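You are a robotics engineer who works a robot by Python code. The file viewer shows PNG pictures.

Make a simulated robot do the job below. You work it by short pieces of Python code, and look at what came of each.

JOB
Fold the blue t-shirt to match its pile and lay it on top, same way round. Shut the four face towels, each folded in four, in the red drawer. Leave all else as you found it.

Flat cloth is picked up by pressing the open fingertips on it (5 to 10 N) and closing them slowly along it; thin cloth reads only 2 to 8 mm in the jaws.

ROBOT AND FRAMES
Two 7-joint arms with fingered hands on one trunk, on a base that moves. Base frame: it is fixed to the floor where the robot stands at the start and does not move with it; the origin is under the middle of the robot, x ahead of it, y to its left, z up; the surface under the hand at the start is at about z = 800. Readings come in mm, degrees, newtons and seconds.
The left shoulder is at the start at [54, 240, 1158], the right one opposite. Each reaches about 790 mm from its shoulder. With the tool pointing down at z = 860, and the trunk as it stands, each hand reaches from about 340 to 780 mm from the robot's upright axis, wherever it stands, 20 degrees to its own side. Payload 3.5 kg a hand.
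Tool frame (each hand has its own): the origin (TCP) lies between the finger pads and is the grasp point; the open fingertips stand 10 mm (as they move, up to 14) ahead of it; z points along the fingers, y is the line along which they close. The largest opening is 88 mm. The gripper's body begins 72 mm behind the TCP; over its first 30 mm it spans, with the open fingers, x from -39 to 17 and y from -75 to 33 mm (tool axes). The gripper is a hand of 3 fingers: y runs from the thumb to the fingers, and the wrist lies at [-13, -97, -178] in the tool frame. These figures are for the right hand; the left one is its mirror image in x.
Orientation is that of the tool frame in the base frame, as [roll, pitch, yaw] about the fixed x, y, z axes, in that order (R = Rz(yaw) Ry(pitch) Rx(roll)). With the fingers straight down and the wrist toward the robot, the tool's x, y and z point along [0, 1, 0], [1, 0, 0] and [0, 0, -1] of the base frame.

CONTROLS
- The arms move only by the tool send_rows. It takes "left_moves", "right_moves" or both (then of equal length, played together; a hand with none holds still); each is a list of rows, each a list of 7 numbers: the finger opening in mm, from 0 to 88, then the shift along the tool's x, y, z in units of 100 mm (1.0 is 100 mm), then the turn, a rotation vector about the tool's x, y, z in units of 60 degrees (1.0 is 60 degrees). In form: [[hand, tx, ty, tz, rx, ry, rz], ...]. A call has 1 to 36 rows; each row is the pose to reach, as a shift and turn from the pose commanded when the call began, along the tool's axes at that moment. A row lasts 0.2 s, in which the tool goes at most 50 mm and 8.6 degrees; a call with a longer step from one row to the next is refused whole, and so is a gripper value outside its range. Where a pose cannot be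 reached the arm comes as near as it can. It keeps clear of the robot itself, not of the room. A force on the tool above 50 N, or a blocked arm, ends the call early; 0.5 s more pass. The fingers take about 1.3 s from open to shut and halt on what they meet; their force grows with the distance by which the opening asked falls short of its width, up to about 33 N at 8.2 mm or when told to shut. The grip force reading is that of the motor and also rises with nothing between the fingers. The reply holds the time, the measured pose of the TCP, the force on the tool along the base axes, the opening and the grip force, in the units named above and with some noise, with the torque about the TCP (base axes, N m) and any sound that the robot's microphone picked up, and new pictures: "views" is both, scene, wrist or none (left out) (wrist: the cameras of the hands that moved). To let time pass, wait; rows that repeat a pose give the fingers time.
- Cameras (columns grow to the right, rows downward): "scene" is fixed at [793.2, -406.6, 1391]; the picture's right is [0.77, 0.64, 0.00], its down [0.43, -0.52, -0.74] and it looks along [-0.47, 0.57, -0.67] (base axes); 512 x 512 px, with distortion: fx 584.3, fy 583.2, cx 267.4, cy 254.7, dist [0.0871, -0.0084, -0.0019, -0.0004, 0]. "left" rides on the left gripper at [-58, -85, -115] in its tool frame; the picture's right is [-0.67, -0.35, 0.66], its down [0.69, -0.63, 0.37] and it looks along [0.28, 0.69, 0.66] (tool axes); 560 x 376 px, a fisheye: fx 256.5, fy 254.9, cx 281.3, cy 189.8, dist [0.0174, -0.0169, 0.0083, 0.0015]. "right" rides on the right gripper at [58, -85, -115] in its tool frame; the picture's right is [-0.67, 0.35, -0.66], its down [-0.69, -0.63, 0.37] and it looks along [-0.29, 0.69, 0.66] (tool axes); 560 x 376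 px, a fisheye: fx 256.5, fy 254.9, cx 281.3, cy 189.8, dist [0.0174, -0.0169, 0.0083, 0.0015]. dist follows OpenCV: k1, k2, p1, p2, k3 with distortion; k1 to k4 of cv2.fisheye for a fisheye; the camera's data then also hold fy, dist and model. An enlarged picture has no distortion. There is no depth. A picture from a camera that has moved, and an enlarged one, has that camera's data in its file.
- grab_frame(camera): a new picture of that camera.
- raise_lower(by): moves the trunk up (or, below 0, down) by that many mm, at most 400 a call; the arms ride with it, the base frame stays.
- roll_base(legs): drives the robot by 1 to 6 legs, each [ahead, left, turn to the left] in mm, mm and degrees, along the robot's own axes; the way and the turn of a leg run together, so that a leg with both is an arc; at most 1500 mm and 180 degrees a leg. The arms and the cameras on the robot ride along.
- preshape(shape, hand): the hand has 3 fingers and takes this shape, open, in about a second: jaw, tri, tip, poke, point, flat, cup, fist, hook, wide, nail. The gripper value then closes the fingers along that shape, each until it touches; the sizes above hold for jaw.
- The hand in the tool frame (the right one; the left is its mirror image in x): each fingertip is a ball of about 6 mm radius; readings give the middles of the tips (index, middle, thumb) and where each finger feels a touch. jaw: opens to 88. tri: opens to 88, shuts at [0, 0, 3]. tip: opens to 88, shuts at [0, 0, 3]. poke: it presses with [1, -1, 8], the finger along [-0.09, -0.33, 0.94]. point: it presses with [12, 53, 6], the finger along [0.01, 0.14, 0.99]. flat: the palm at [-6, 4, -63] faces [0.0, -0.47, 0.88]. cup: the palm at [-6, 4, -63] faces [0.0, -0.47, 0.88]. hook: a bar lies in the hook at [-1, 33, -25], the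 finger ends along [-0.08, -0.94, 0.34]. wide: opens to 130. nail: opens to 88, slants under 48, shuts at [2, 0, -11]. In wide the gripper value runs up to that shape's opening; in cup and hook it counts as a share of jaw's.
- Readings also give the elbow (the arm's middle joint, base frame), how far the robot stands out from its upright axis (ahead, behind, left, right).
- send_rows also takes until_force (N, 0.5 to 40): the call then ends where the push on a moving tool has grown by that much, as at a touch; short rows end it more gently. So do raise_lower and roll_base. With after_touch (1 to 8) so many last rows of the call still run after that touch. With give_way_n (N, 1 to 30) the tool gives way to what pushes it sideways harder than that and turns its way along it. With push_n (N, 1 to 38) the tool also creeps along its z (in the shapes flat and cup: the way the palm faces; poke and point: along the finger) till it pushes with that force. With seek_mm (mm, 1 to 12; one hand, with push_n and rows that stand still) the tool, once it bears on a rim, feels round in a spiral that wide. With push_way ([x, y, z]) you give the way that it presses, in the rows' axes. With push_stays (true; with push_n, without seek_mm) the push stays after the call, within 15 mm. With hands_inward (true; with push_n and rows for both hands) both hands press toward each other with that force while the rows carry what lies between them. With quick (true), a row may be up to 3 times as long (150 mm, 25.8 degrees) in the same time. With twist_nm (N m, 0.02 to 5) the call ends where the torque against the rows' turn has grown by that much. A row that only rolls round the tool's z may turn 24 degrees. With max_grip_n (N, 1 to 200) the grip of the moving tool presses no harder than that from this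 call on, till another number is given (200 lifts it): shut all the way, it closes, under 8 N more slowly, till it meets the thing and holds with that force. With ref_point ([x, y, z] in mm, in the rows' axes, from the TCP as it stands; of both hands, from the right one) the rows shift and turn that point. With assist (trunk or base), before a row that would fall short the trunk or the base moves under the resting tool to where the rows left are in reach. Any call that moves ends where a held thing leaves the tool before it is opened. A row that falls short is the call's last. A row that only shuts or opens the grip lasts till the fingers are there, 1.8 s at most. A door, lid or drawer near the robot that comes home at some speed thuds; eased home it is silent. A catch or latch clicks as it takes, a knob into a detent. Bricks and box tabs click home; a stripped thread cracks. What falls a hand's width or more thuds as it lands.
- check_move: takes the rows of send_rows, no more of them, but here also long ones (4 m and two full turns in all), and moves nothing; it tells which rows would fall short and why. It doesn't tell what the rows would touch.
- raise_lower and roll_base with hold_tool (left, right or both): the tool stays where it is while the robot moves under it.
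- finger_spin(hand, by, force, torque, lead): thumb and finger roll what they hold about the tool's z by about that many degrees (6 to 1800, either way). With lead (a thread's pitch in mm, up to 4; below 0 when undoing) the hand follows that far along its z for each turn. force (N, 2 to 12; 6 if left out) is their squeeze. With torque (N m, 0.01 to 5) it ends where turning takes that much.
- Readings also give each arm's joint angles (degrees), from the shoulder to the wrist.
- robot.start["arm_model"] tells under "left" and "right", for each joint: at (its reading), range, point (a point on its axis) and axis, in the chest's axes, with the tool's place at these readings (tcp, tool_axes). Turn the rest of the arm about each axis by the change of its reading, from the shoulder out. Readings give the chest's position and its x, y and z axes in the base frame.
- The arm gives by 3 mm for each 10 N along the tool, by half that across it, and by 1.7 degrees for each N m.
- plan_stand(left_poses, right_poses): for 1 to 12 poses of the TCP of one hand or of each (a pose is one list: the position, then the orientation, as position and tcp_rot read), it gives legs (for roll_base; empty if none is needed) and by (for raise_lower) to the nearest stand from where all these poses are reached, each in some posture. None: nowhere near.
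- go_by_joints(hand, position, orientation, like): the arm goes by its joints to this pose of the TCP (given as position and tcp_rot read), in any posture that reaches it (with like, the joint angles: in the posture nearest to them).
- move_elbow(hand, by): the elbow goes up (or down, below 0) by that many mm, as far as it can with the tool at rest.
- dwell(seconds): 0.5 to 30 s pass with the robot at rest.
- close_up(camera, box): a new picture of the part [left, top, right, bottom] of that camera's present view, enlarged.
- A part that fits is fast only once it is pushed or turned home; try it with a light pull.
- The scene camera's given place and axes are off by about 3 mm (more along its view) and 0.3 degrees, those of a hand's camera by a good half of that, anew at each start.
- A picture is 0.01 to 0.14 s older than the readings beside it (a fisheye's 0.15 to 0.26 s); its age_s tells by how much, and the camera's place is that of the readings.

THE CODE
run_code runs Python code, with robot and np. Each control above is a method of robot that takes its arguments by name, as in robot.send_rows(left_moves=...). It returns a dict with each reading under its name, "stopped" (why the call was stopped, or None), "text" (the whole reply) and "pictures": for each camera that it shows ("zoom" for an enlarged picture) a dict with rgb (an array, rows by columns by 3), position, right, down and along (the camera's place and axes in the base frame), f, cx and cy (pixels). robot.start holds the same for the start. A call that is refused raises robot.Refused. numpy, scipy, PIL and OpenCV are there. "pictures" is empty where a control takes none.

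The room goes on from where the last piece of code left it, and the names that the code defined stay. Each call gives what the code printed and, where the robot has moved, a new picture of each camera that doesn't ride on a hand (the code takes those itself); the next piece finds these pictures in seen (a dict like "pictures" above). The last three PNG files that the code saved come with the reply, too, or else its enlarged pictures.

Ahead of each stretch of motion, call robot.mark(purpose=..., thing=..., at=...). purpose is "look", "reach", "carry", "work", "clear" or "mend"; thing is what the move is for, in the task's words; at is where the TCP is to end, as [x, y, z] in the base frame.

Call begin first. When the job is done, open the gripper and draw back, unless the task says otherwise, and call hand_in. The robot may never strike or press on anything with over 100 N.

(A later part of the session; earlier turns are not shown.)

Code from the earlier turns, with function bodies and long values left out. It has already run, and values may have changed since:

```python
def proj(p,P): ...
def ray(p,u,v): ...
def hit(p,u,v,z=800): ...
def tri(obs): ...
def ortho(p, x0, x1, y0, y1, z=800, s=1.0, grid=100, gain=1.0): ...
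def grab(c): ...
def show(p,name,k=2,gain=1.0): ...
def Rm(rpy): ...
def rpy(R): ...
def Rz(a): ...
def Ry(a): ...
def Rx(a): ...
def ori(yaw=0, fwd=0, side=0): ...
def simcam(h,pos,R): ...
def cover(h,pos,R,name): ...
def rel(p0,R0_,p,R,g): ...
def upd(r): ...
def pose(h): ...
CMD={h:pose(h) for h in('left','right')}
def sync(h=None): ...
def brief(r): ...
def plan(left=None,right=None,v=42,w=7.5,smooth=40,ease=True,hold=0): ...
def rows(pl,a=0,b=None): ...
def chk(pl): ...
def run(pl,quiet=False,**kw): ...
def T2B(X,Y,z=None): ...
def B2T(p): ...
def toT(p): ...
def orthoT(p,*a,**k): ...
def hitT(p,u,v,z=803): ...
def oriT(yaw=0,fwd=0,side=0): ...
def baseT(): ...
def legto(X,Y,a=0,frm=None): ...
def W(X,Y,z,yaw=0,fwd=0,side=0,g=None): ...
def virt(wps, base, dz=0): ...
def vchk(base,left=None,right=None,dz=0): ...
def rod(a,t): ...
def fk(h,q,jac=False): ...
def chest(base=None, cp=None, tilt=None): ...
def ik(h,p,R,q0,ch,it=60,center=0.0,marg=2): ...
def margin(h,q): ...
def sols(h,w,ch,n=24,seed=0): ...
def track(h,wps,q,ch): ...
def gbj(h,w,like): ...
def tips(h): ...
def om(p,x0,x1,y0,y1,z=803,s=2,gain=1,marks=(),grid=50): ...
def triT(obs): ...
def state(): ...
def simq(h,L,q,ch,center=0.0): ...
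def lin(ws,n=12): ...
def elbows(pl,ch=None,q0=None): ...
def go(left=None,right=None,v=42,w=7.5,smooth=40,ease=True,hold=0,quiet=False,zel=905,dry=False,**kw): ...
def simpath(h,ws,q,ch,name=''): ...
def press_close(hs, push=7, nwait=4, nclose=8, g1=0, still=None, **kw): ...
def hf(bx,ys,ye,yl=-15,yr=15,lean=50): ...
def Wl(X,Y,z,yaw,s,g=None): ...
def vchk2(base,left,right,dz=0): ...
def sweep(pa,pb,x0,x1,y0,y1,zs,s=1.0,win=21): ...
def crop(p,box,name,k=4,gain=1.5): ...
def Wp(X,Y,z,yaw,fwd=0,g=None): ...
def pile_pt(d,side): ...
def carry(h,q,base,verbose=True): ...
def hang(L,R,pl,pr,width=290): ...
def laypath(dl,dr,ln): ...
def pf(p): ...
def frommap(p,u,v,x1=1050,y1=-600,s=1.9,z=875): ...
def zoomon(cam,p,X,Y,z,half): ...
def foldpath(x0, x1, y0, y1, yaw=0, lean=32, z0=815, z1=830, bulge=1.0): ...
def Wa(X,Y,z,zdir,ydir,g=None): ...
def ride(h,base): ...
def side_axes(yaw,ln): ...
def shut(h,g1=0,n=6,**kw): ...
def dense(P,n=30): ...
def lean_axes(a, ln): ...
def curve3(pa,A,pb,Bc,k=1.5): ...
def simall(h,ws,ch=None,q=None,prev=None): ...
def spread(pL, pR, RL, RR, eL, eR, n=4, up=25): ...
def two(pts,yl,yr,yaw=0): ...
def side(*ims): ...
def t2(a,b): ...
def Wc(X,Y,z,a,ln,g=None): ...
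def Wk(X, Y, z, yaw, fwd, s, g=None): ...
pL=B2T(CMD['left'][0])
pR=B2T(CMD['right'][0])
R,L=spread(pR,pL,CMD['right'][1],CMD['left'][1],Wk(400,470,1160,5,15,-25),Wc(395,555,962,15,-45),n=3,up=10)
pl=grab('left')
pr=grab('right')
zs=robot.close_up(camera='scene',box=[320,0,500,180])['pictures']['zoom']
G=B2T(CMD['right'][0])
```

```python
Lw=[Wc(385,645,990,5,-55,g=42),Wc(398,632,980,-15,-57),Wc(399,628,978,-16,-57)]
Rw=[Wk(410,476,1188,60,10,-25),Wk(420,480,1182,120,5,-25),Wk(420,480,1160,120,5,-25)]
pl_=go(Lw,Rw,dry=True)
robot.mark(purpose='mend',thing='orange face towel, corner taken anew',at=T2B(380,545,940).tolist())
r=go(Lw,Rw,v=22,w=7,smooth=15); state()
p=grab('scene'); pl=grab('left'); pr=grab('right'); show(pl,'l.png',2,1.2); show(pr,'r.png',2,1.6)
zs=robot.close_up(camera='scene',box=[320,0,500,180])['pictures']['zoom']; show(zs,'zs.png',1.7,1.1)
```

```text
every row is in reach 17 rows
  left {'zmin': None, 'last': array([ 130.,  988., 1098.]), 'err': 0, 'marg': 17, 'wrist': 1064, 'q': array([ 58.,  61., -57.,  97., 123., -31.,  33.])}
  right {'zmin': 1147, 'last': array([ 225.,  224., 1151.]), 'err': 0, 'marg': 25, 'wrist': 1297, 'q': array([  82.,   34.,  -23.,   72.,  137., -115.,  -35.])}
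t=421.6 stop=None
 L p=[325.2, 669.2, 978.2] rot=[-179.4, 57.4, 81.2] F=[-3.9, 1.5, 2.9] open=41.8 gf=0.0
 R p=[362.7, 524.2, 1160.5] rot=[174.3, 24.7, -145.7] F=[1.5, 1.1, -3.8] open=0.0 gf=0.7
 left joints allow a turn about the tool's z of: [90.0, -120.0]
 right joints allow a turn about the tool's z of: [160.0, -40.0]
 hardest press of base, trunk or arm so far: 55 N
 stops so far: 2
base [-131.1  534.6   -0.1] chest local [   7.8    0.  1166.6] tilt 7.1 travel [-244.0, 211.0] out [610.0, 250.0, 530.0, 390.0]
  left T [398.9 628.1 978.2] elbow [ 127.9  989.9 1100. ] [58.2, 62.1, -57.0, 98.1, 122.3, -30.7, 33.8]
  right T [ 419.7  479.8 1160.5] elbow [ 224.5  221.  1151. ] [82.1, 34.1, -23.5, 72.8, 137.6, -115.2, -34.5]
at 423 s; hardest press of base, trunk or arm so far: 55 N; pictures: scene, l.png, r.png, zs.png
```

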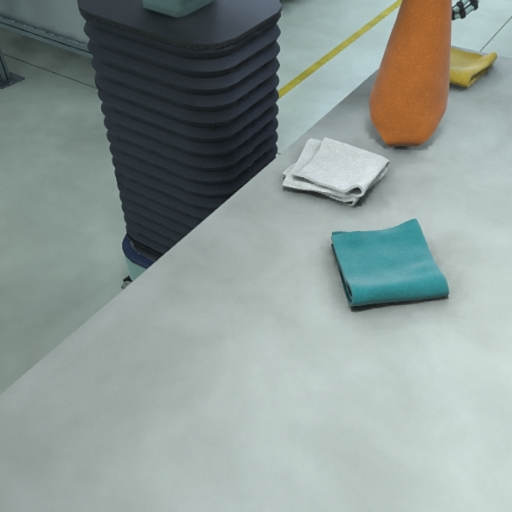

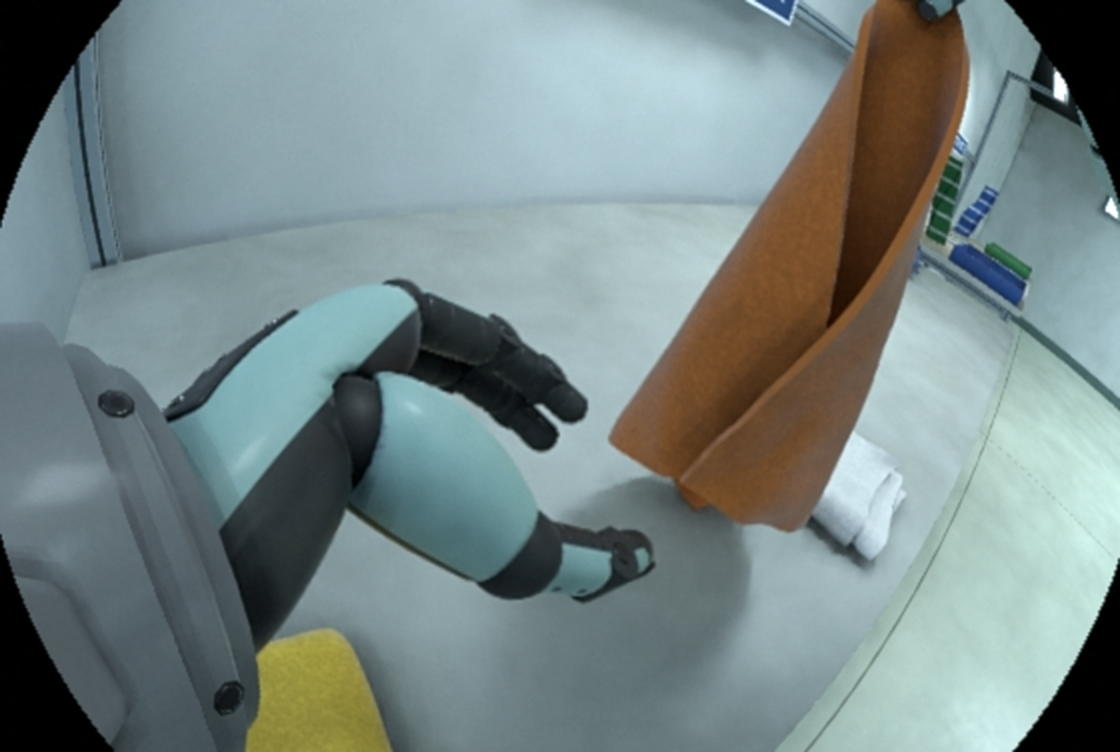

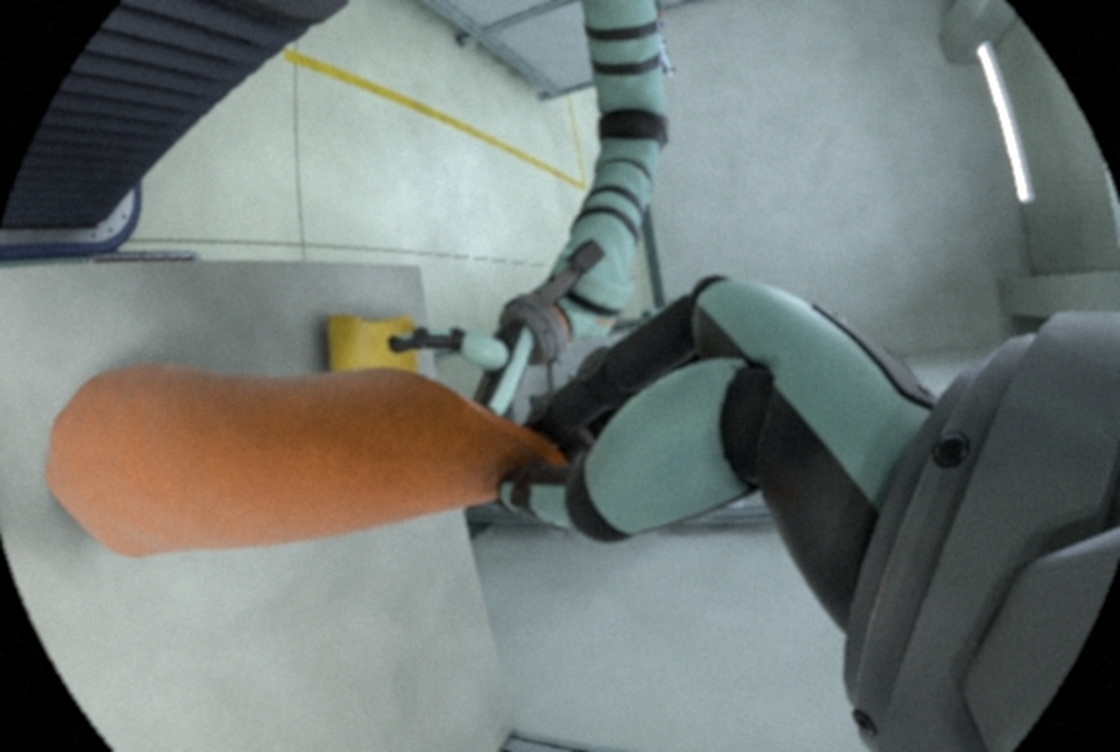

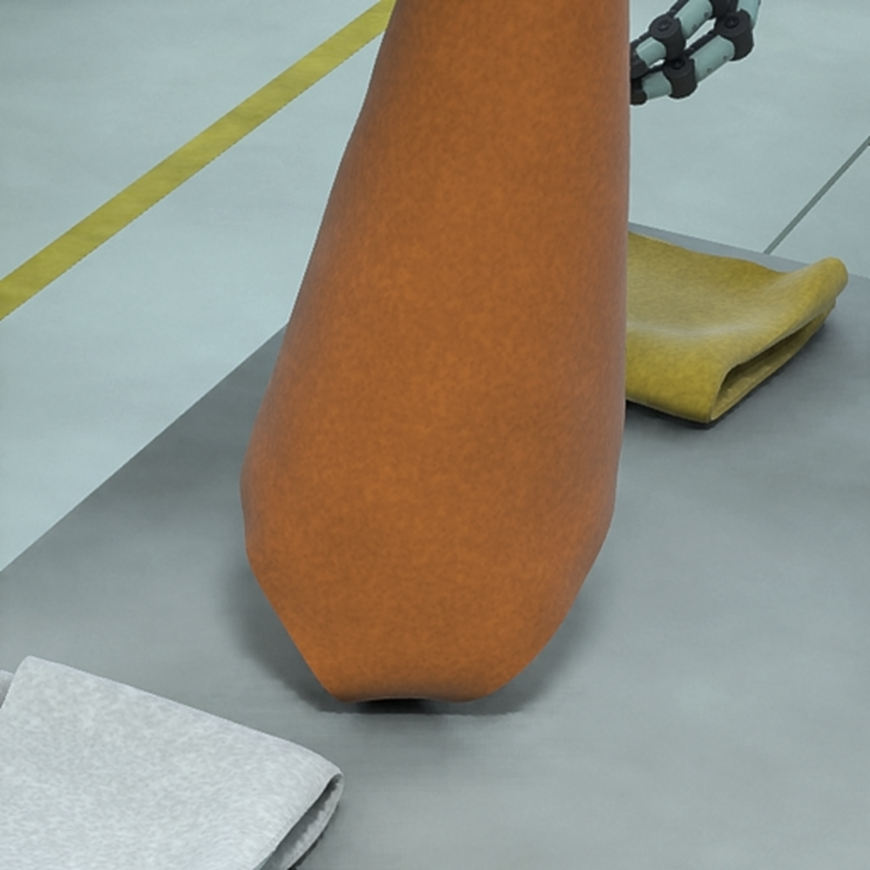

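```python
pl=grab('left'); zlA=robot.close_up(camera='left',box=[295,165,425,295])['pictures']['zoom']; show(zlA,'zl.png',1.7,1.4); plA=pl
G=B2T(CMD['right'][0]); print(B2T(pl['position']))
for z in (895,905,915,925,935,945): c=hitT(pl,682/2,482/2,z); print(c,np.linalg.norm(c-G).round())
```

```text
[ 335.3  714.  1089.8]
[416.4 517.3 895. ] 268.0
[412.2 527.4 905. ] 259.0
[408.  537.5 915. ] 252.0
[403.9 547.6 925. ] 245.0
[399.7 557.7 935. ] 239.0
[395.6 567.8 945. ] 234.0
at 423 s; hardest press of base, trunk or arm so far: 55 N; pictures: zl.png
```

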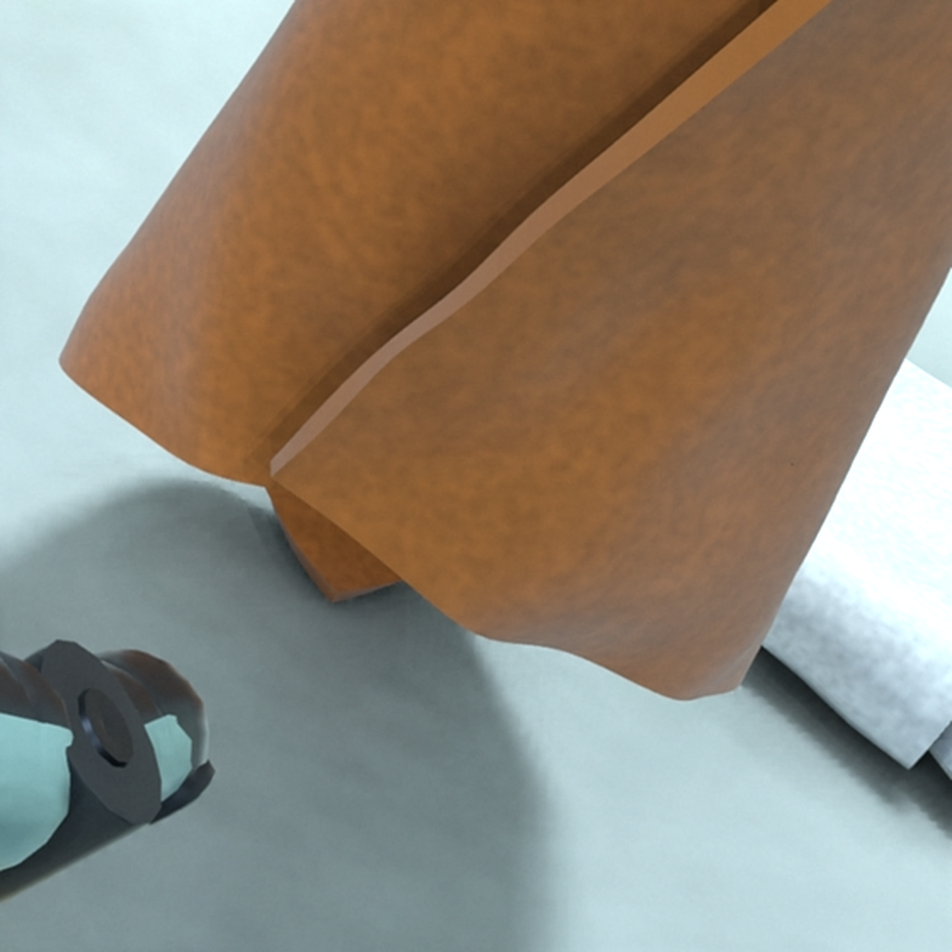

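```python
Lw=[Wc(432,582,972,-38,-57,g=40)]
pl_=go(Lw,None,dry=True)
r=go(Lw,None,v=26,quiet=True); state()
pl=grab('left'); zlB=zoomon('left',pl,400,535,925,80); show(zlB,'zl.png',1.7,1.4)
```

```text
every row is in reach 4 rows
  left {'zmin': 1072, 'last': array([ 193.,  889., 1073.]), 'err': 0, 'marg': 18, 'wrist': 1058, 'q': array([ 66.,  39., -51.,  63., 146., -69.,  14.])}
base [-131.1  534.6   -0.1] chest local [   7.9   -0.2 1166.6] tilt 7.1 travel [-244.0, 211.0] out [640.0, 250.0, 430.0, 390.0]
  left T [432.4 581.5 972.4] elbow [ 191.1  891.1 1073. ] [65.9, 39.7, -50.3, 63.9, 146.0, -68.6, 14.6]
  right T [ 419.4  479.7 1160.9] elbow [ 224.5  221.  1152. ] [82.1, 34.2, -23.5, 73.0, 137.5, -115.2, -34.3]
at 424 s; hardest press of base, trunk or arm so far: 55 N; pictures: scene, zl.png
```

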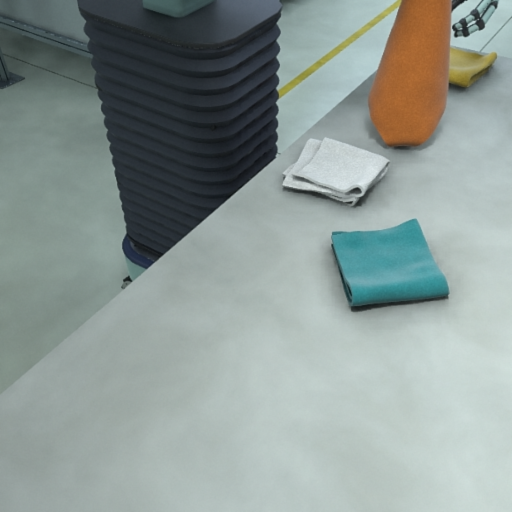

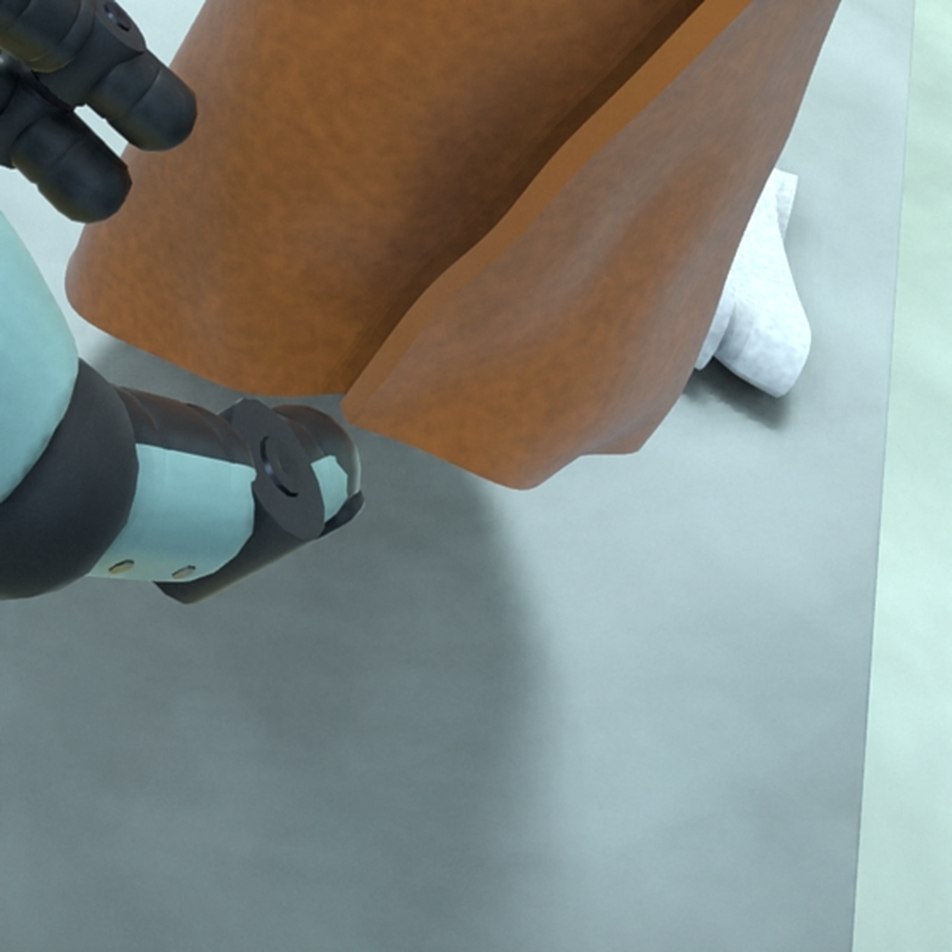

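```python
k=1.7
def t2(a,b): return triT([(zlA,a[0]/k,a[1]/k),(zlB,b[0]/k,b[1]/k)])
print('corner',t2((273,474),(346,415)),'bend low',t2((482,636),(525,490)),'bend2',t2((685,700),(635,452)))
print('edge',t2((395,352),(430,295)),t2((460,298),(500,232)),t2((540,218),(560,165)))
print('wing tip',t2((61,361),(68,290)))
e=curve3(zlA,[(130,420),(200,466),(262,486)],zlB,[(68,290),(85,322),(150,356),(225,387),(280,396),(340,394)],k=k)
```

```text
corner (array([408.3, 546.7, 925.9]), [0.1, 0.1]) bend low (array([375.9, 526.1, 911.5]), [0.6, 0.6]) bend2 (array([354.1, 478.9, 888.8]), [1.0, 1.0])
edge (array([405.7, 536.1, 949.5]), [0.7, 0.7]) (array([401.6, 534.4, 964.5]), [0.7, 0.7]) (array([398.9, 532.2, 979.9]), [0.2, 0.2])
wing tip (array([475.4, 512.9, 873. ]), [0.4, 0.4])
(130, 420) (array([440.7, 536.9, 900.7]), [0.0, 0.0])
(200, 466) (array([426.8, 532.9, 901. ]), [0.0, 0.0])
(262, 486) (array([416.9, 528.9, 904.3]), [0.1, 0.1])
at 424 s; hardest press of base, trunk or arm so far: 55 N; pictures: none, as the robot has not moved
```

```python
zd,yd=lean_axes(-45,-60); G=np.array([392,533,938.])-4*yd
Lw=[Wc(*(G-38*zd),-44,-59,g=30),Wc(*G,-45,-60)]
pl_=go(Lw,None,dry=True)
r=go(Lw,None,v=20,smooth=15); print(np.round(tips('left'),1))
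pl=grab('left'); zl=zoomon('left',pl,*G,80); show(zl,'zl.png',1.7,1.4)
```

```text
every row is in reach 2 rows
  left {'zmin': 1045, 'last': array([ 190.,  867., 1045.]), 'err': 0, 'marg': 15, 'wrist': 1016, 'q': array([ 63.,  34., -52.,  64., 146., -69.,  11.])}
t=426.6 stop=None
 L p=[326.5, 575.9, 938.9] rot=[-179.8, 60.3, 51.8] F=[-1.4, 2.3, 2.4] open=27.6 gf=0.1
 R p=[362.9, 523.9, 1160.7] rot=[174.3, 24.7, -145.8] F=[1.7, 1.3, -2.3] open=0.0 gf=1.0
 left joints allow a turn about the tool's z of: [40.0, -110.0]
 hardest press of base, trunk or arm so far: 55 N
 stops so far: 2
[[399.8 516.1 941.3]
 [405.3 520.4 929.5]
 [373.8 547.9 937.9]]
at 427 s; hardest press of base, trunk or arm so far: 55 N; pictures: scene, zl.png
```

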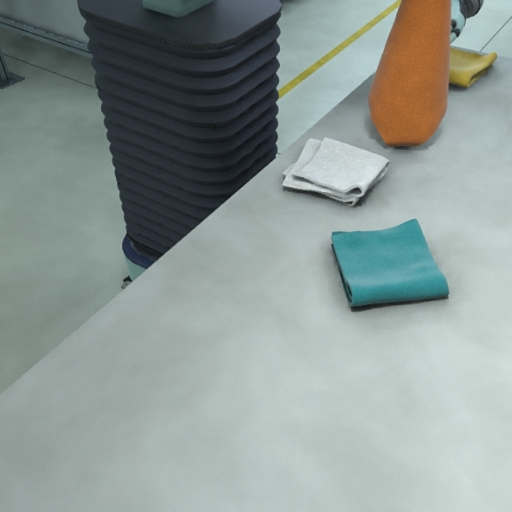

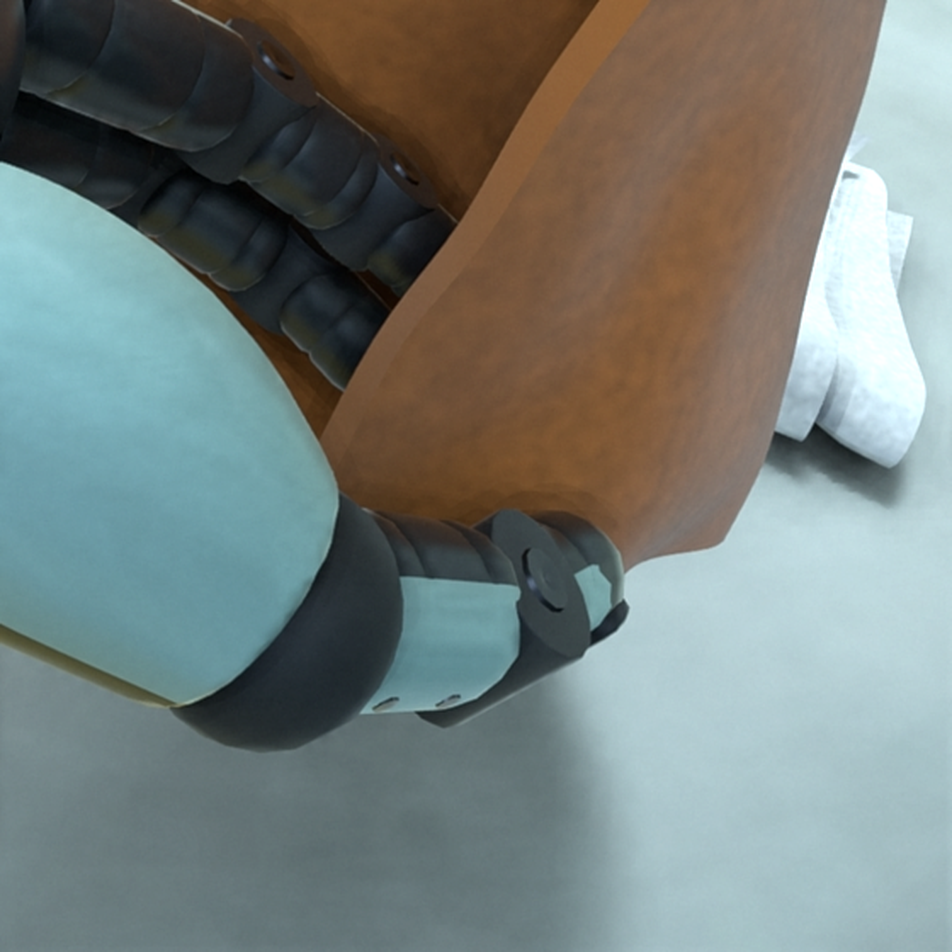

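```python
r=shut('left',2,4,max_grip_n=11)
pL=B2T(CMD['left'][0]); pR=B2T(CMD['right'][0]); print(np.linalg.norm(pL-pR))
R,L=spread(pR,pL,CMD['right'][1],CMD['left'][1],W(350,411,1115,5,15),W(350,645,1115,-5,15),up=25)
for a_,b_ in zip(L,R): print(B2T(a_[0]).round(),B2T(b_[0]).round())
pl_=go(L,R,dry=True)
robot.mark(purpose='work',thing='orange face towel, spread',at=T2B(350,645,1115).tolist())
r=go(L,R,v=30,w=7)
p=grab('scene'); pl=grab('left'); pr=grab('right'); show(pl,'l.png',2,1.2); show(pr,'r.png',2,1.6)
zs=robot.close_up(camera='scene',box=[290,0,470,180])['pictures']['zoom']; show(zs,'zs.png',1.7,1.1)
```

```text
t=429.9 stop=None
 L p=[326.6, 576.1, 939.1] rot=[-179.8, 60.3, 51.8] F=[-2.3, 2.5, 3.4] open=2.9 gf=7.2
 R p=[362.8, 524.0, 1160.7] rot=[174.3, 24.7, -145.8] F=[2.2, 1.2, -2.4] open=0.0 gf=0.8
 left joints allow a turn about the tool's z of: [40.0, -110.0]
 hardest press of base, trunk or arm so far: 55 N
 stops so far: 2
[[-4.2, 7.2, 3.8], [9.3, 7.9, 1.6], [-0.5, -6.1, 1.7]]
230.9787981486804
[376. 589. 974.] [ 402.  463. 1166.]
[ 365.  629. 1021.] [ 385.  446. 1162.]
[ 357.  649. 1069.] [ 367.  428. 1144.]
[ 350.  645. 1115.] [ 350.  411. 1115.]
every row is in reach 17 rows
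  left {'zmin': 1043, 'last': array([ 162.,  953., 1260.]), 'err': 0, 'marg': 15, 'wrist': 1026, 'q': array([ 99.,  66., -70., 129.,  85., -98., 115.])}
  right {'zmin': 1121, 'last': array([ 176.,  117., 1167.]), 'err': 0, 'marg': 15, 'wrist': 1262, 'q': array([  77.,   57.,  -43.,  129.,   89., -118.,  112.])}
t=434.6 stop=None
 L p=[275.3, 680.5, 1115.8] rot=[164.9, 0.0, 91.8] F=[-0.4, -0.4, 0.1] open=1.0 gf=0.8
 R p=[301.1, 447.9, 1115.1] rot=[165.1, 0.2, 101.6] F=[1.5, 0.6, 0.0] open=0.0 gf=0.6
 left joints allow a turn about the tool's z of: [140.0, -40.0]
 right joints allow a turn about the tool's z of: [40.0, -140.0]
 hardest press of base, trunk or arm so far: 55 N
 stops so far: 2
at 436 s; hardest press of base, trunk or arm so far: 55 N; pictures: scene, l.png, r.png, zs.png
```

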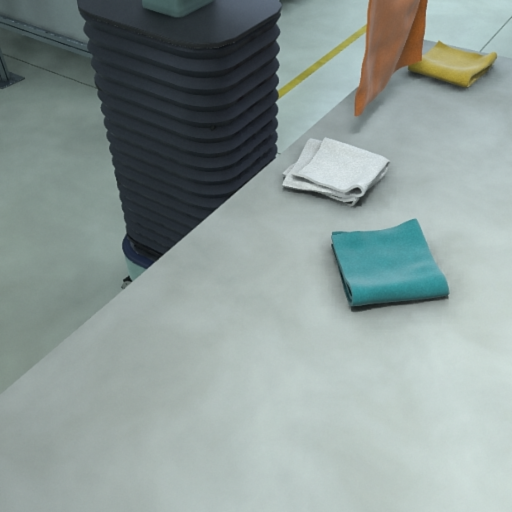

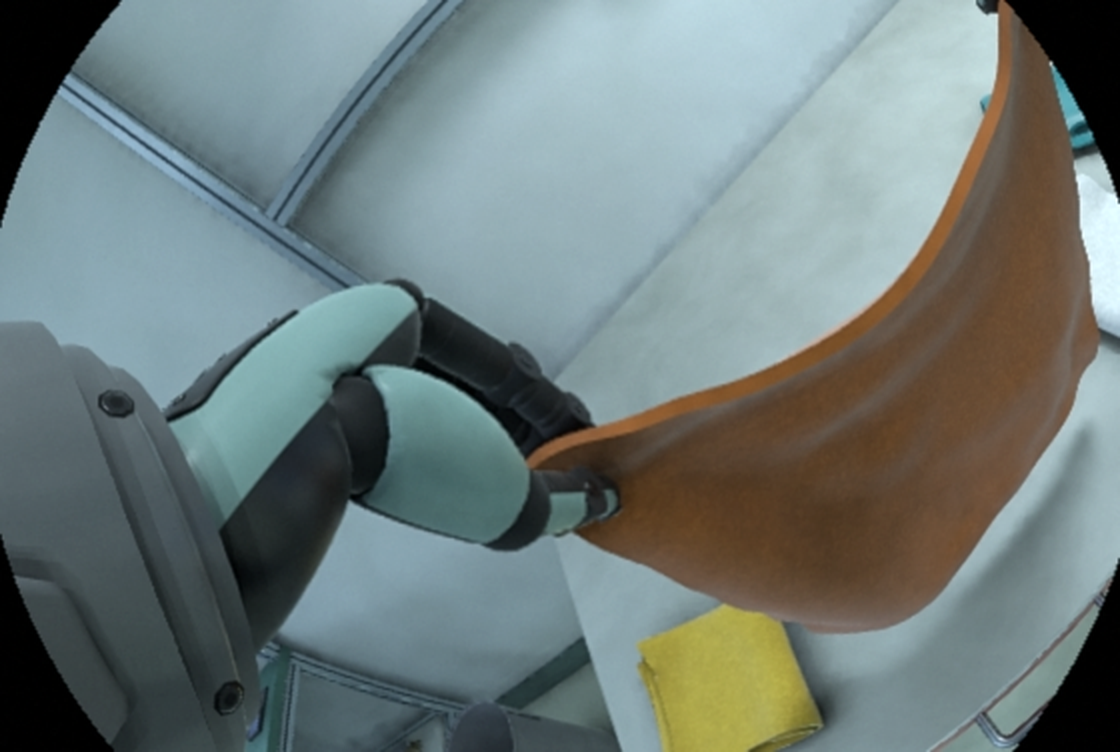

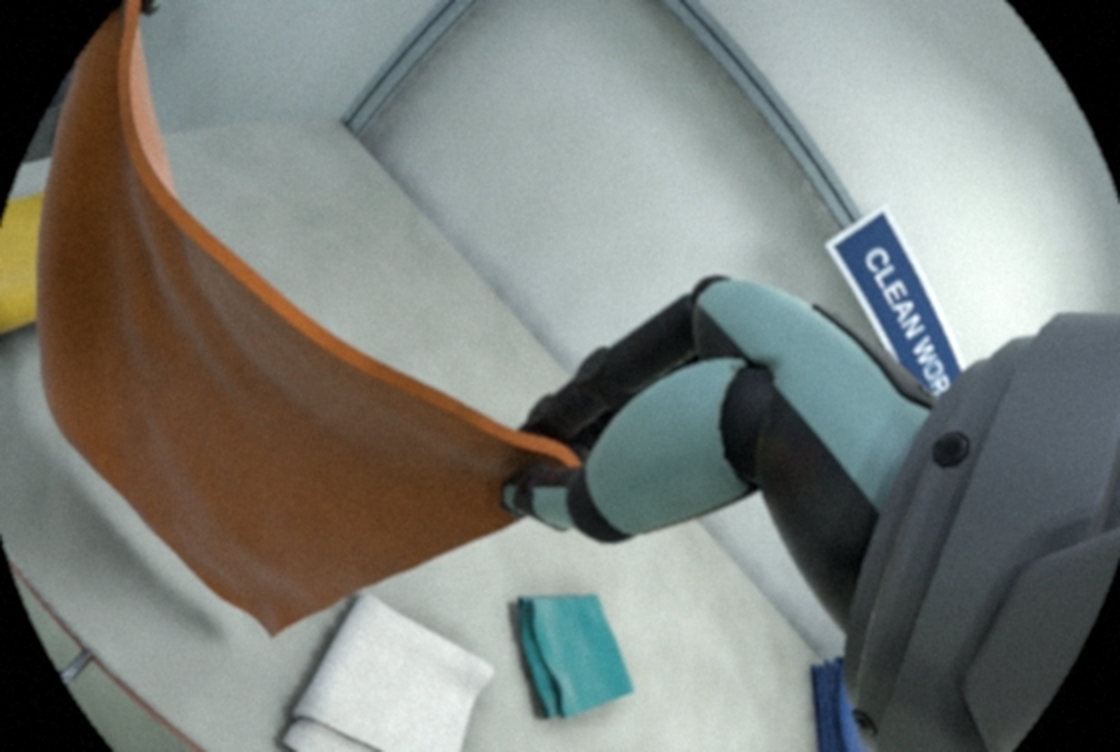

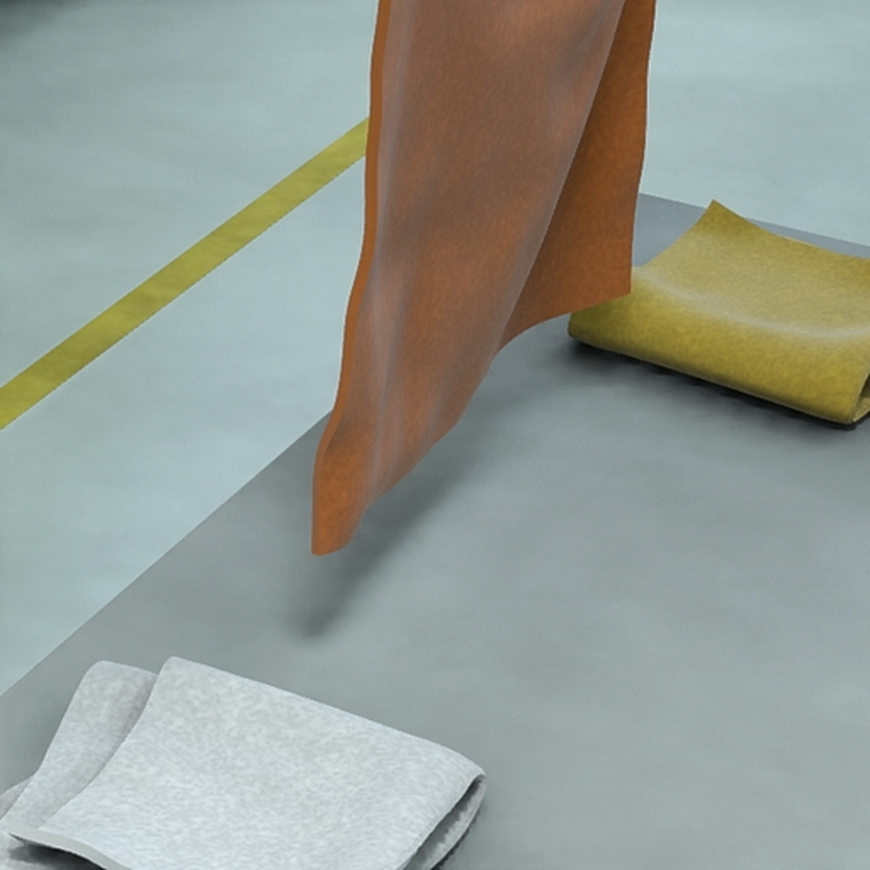

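```python
p=grab('scene'); pl=grab('left'); pr=grab('right'); show(pl,'l.png',2,1.2); show(pr,'r.png',2,1.6)
zs=robot.close_up(camera='scene',box=[290,0,470,180])['pictures']['zoom']; show(zs,'zs.png',1.7,1.1)
e=curve3(pl,[(620,430),(700,402),(790,366),(870,318),(925,255),(965,185),(992,120),(1003,60)],pr,[(135,0),(128,60),(130,130),(150,185),(200,240),(270,295),(340,350),(420,392),(490,428),(560,448)],k=2)
P=np.vstack([B2T(CMD['left'][0])+[-4,0,16],e,B2T(CMD['right'][0])+[-4,0,16]]); print(np.linalg.norm(np.diff(P,axis=0),axis=1).sum())
print('P',triT([(zs,315/1.7,553/1.7),(pr,274/2,637/2)]))
```

```text
(620, 430) (array([ -22.8,  526.6, 1396.3]), [0.1, 0.1])
(700, 402) (array([ 331.5,  604.3, 1120.4]), [0.1, 0.1])
(790, 366) (array([ 323.7,  582.3, 1113.8]), [0.0, 0.0])
(870, 318) (array([ 314.7,  561.2, 1113.5]), [0.0, 0.0])
(925, 255) (array([ 304.5,  545.9, 1124. ]), [0.0, 0.0])
(965, 185) (array([ 293.6,  537.1, 1139.2]), [0.0, 0.0])
(992, 120) (array([ 286.1,  531.3, 1151.1]), [0.0, 0.0])
(1003, 60) (array([ 281. ,  528.7, 1161.6]), [0.0, 0.0])
1179.2773408597614
P (array([348.6, 400.8, 855. ]), [0.5, 0.5])
at 436 s; hardest press of base, trunk or arm so far: 55 N; pictures: l.png, r.png, zs.png
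```

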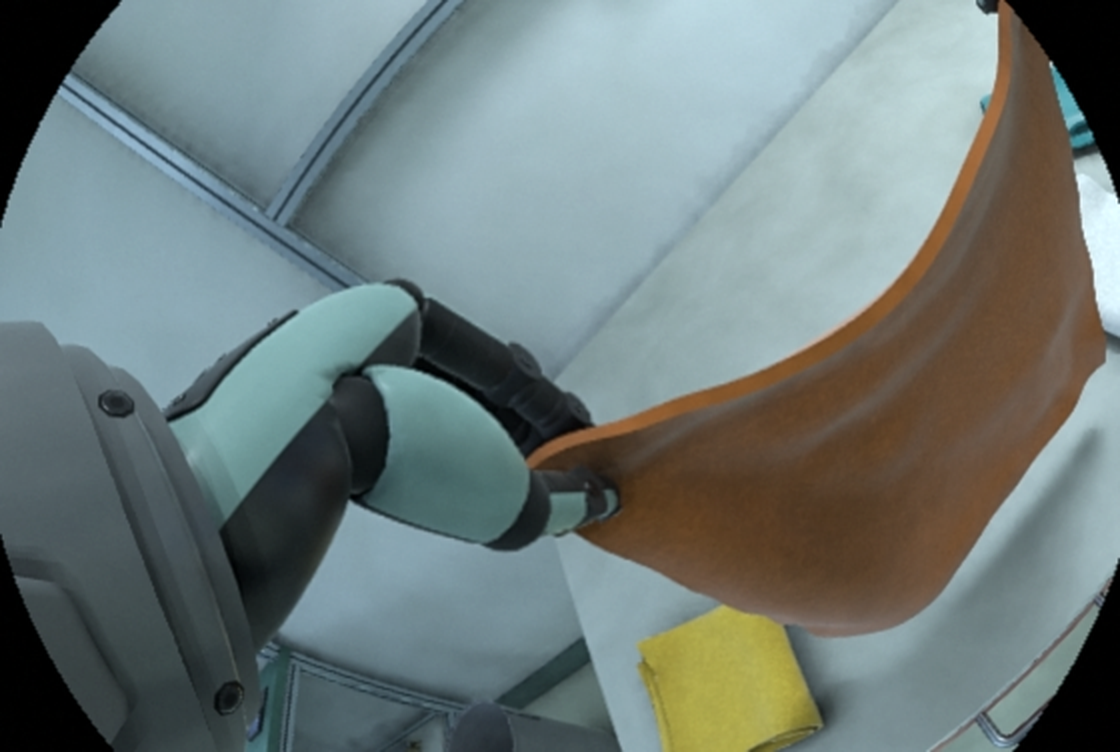

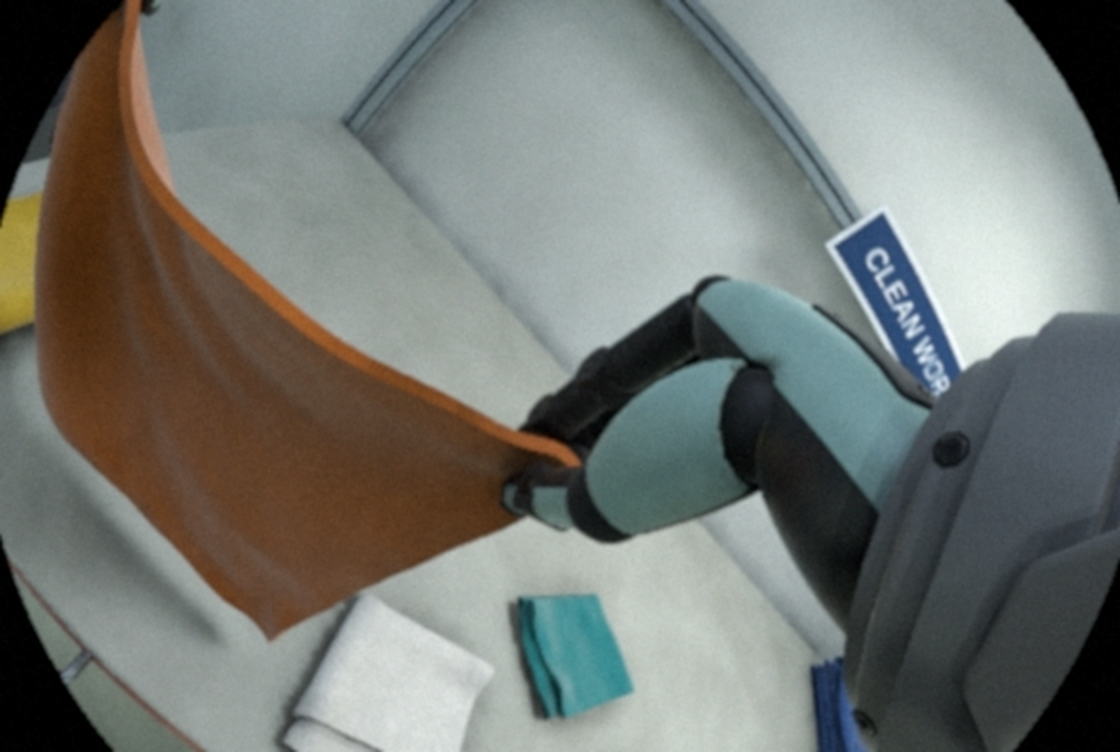

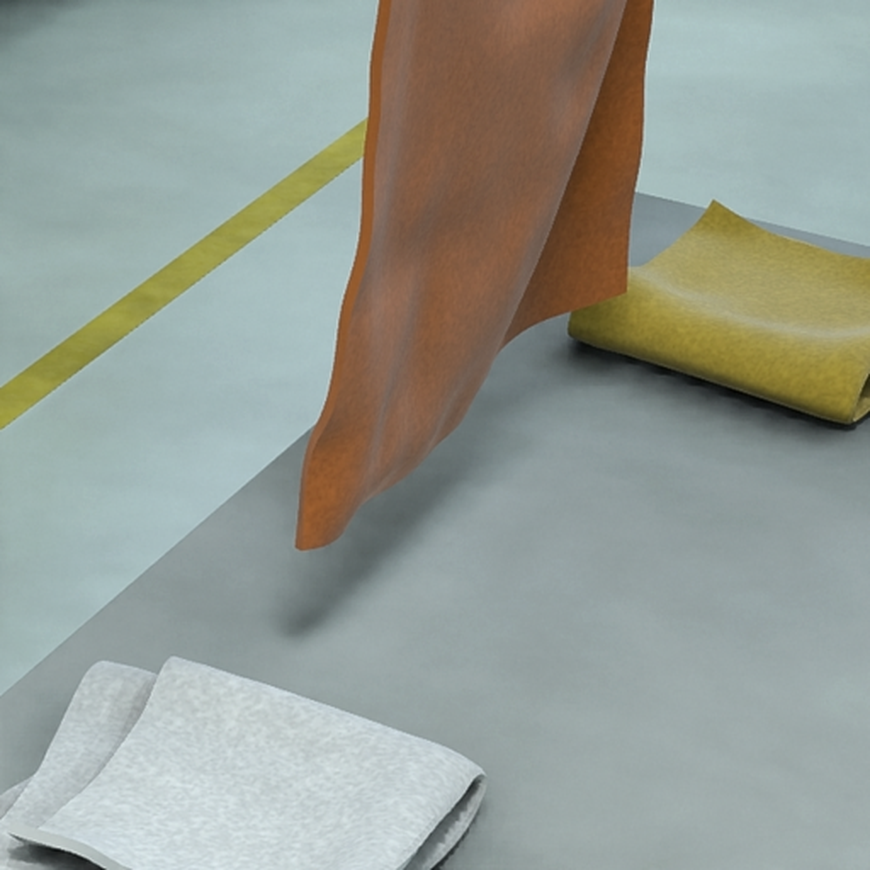

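```python
L,R=two([(356,1078,15),(385,1048,16),(440,1026,20)],650,407,3)
pl_=go(L,R,dry=True)
robot.mark(purpose='work',thing='orange face towel, first fold',at=T2B(440,407,1026).tolist())
r=go(L,R,v=20,smooth=25)
p=grab('scene'); pl=grab('left'); pr=grab('right'); show(pl,'l.png',2,1.2); show(pr,'r.png',2,1.6)
zs=robot.close_up(camera='scene',box=[330,0,510,180])['pictures']['zoom']; show(zs,'zs.png',1.7,1.1)
```

```text
every row is in reach 5 rows
  left {'zmin': 1182, 'last': array([ 185.,  938., 1182.]), 'err': 0, 'marg': 15, 'wrist': 1160, 'q': array([ 84.,  57., -73., 114.,  58., -86., 108.])}
  right {'zmin': 1088, 'last': array([ 172.,  134., 1088.]), 'err': 0, 'marg': 15, 'wrist': 1160, 'q': array([ 64.,  49., -47., 114.,  56., -97.,  94.])}
t=438.4 stop=None
 L p=[363.6, 695.4, 1025.7] rot=[160.4, 0.2, 93.4] F=[0.4, 1.3, 0.8] open=1.0 gf=1.0
 R p=[391.3, 454.6, 1025.9] rot=[160.1, -0.3, 99.5] F=[-1.2, 2.3, 1.9] open=0.0 gf=0.9
 left joints allow a turn about the tool's z of: [50.0, -40.0]
 right joints allow a turn about the tool's z of: [50.0, -300.0]
 hardest press of base, trunk or arm so far: 55 N
 stops so far: 2
at 439 s; hardest press of base, trunk or arm so far: 55 N; pictures: scene, l.png, r.png, zs.png
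```

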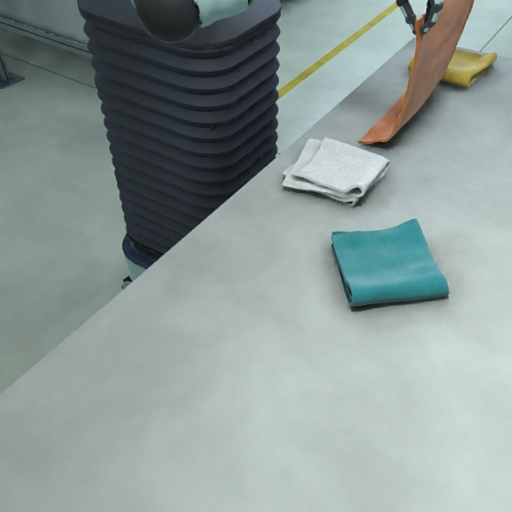

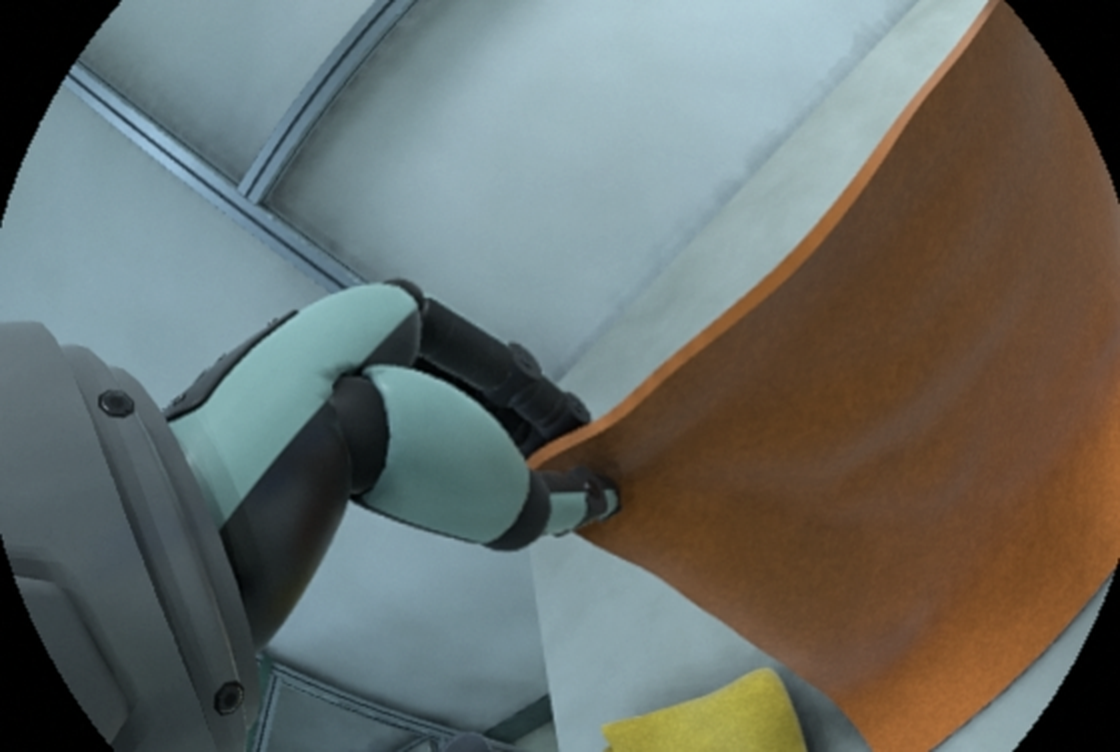

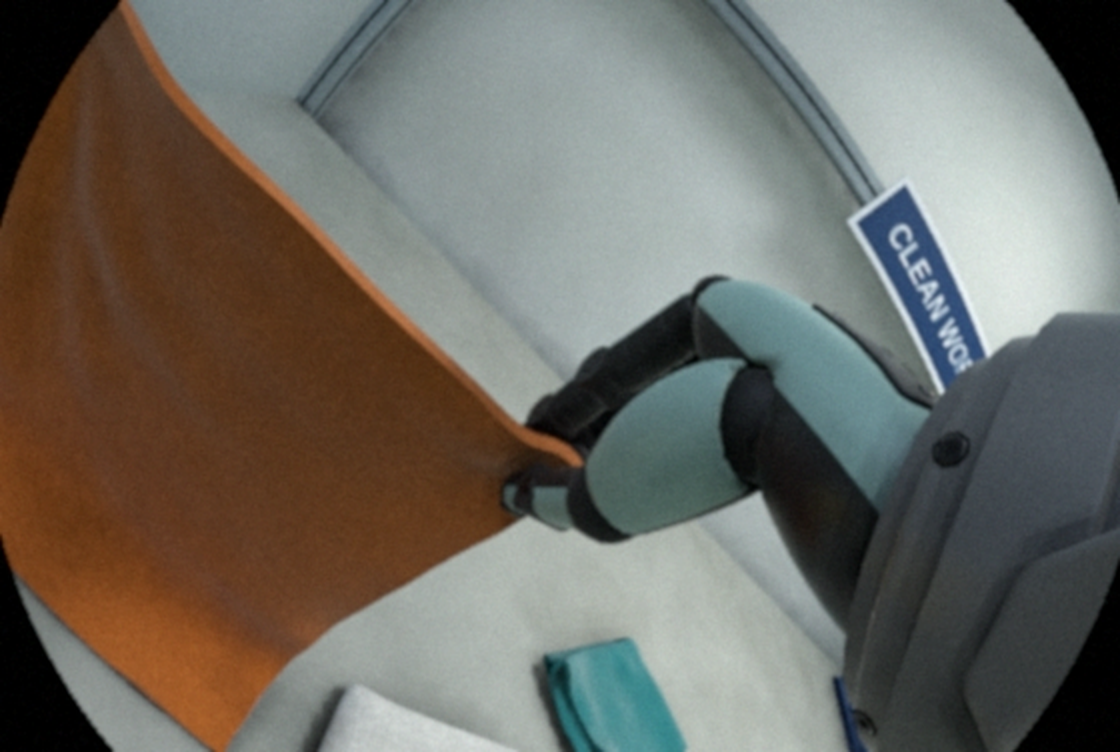

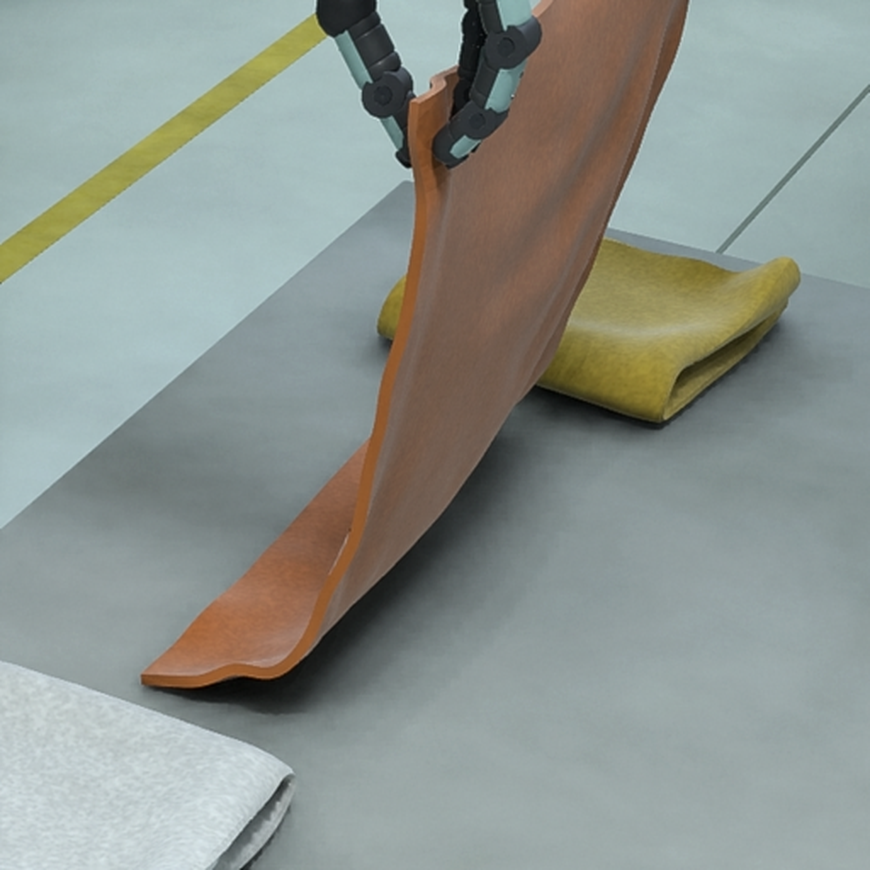

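```python
L,R=two([(470,988,24),(498,938,28)],650,407,3)
r=go(L,R,v=26)
p=grab('scene'); pl=grab('left'); pr=grab('right')
zs=robot.close_up(camera='scene',box=[330,0,510,180])['pictures']['zoom']; show(zs,'zs.png',1.7,1.1)
om(zs,300,540,350,720,z=807,s=2.4).save('m.png'); show(pl,'l.png',1.6,1.2)
```

```text
t=441.2 stop=None
 L p=[421.4, 702.5, 938.1] rot=[152.0, -0.1, 93.5] F=[-0.5, -0.5, -0.6] open=1.0 gf=0.6
 R p=[450.0, 461.0, 938.0] rot=[152.1, 0.0, 99.4] F=[0.1, -0.4, -0.6] open=0.0 gf=0.9
 left joints allow a turn about the tool's z of: [340.0, -110.0]
 right joints allow a turn about the tool's z of: [110.0, -60.0]
 hardest press of base, trunk or arm so far: 55 N
 stops so far: 2
at 441 s; hardest press of base, trunk or arm so far: 55 N; pictures: scene, zs.png, m.png, l.png
```

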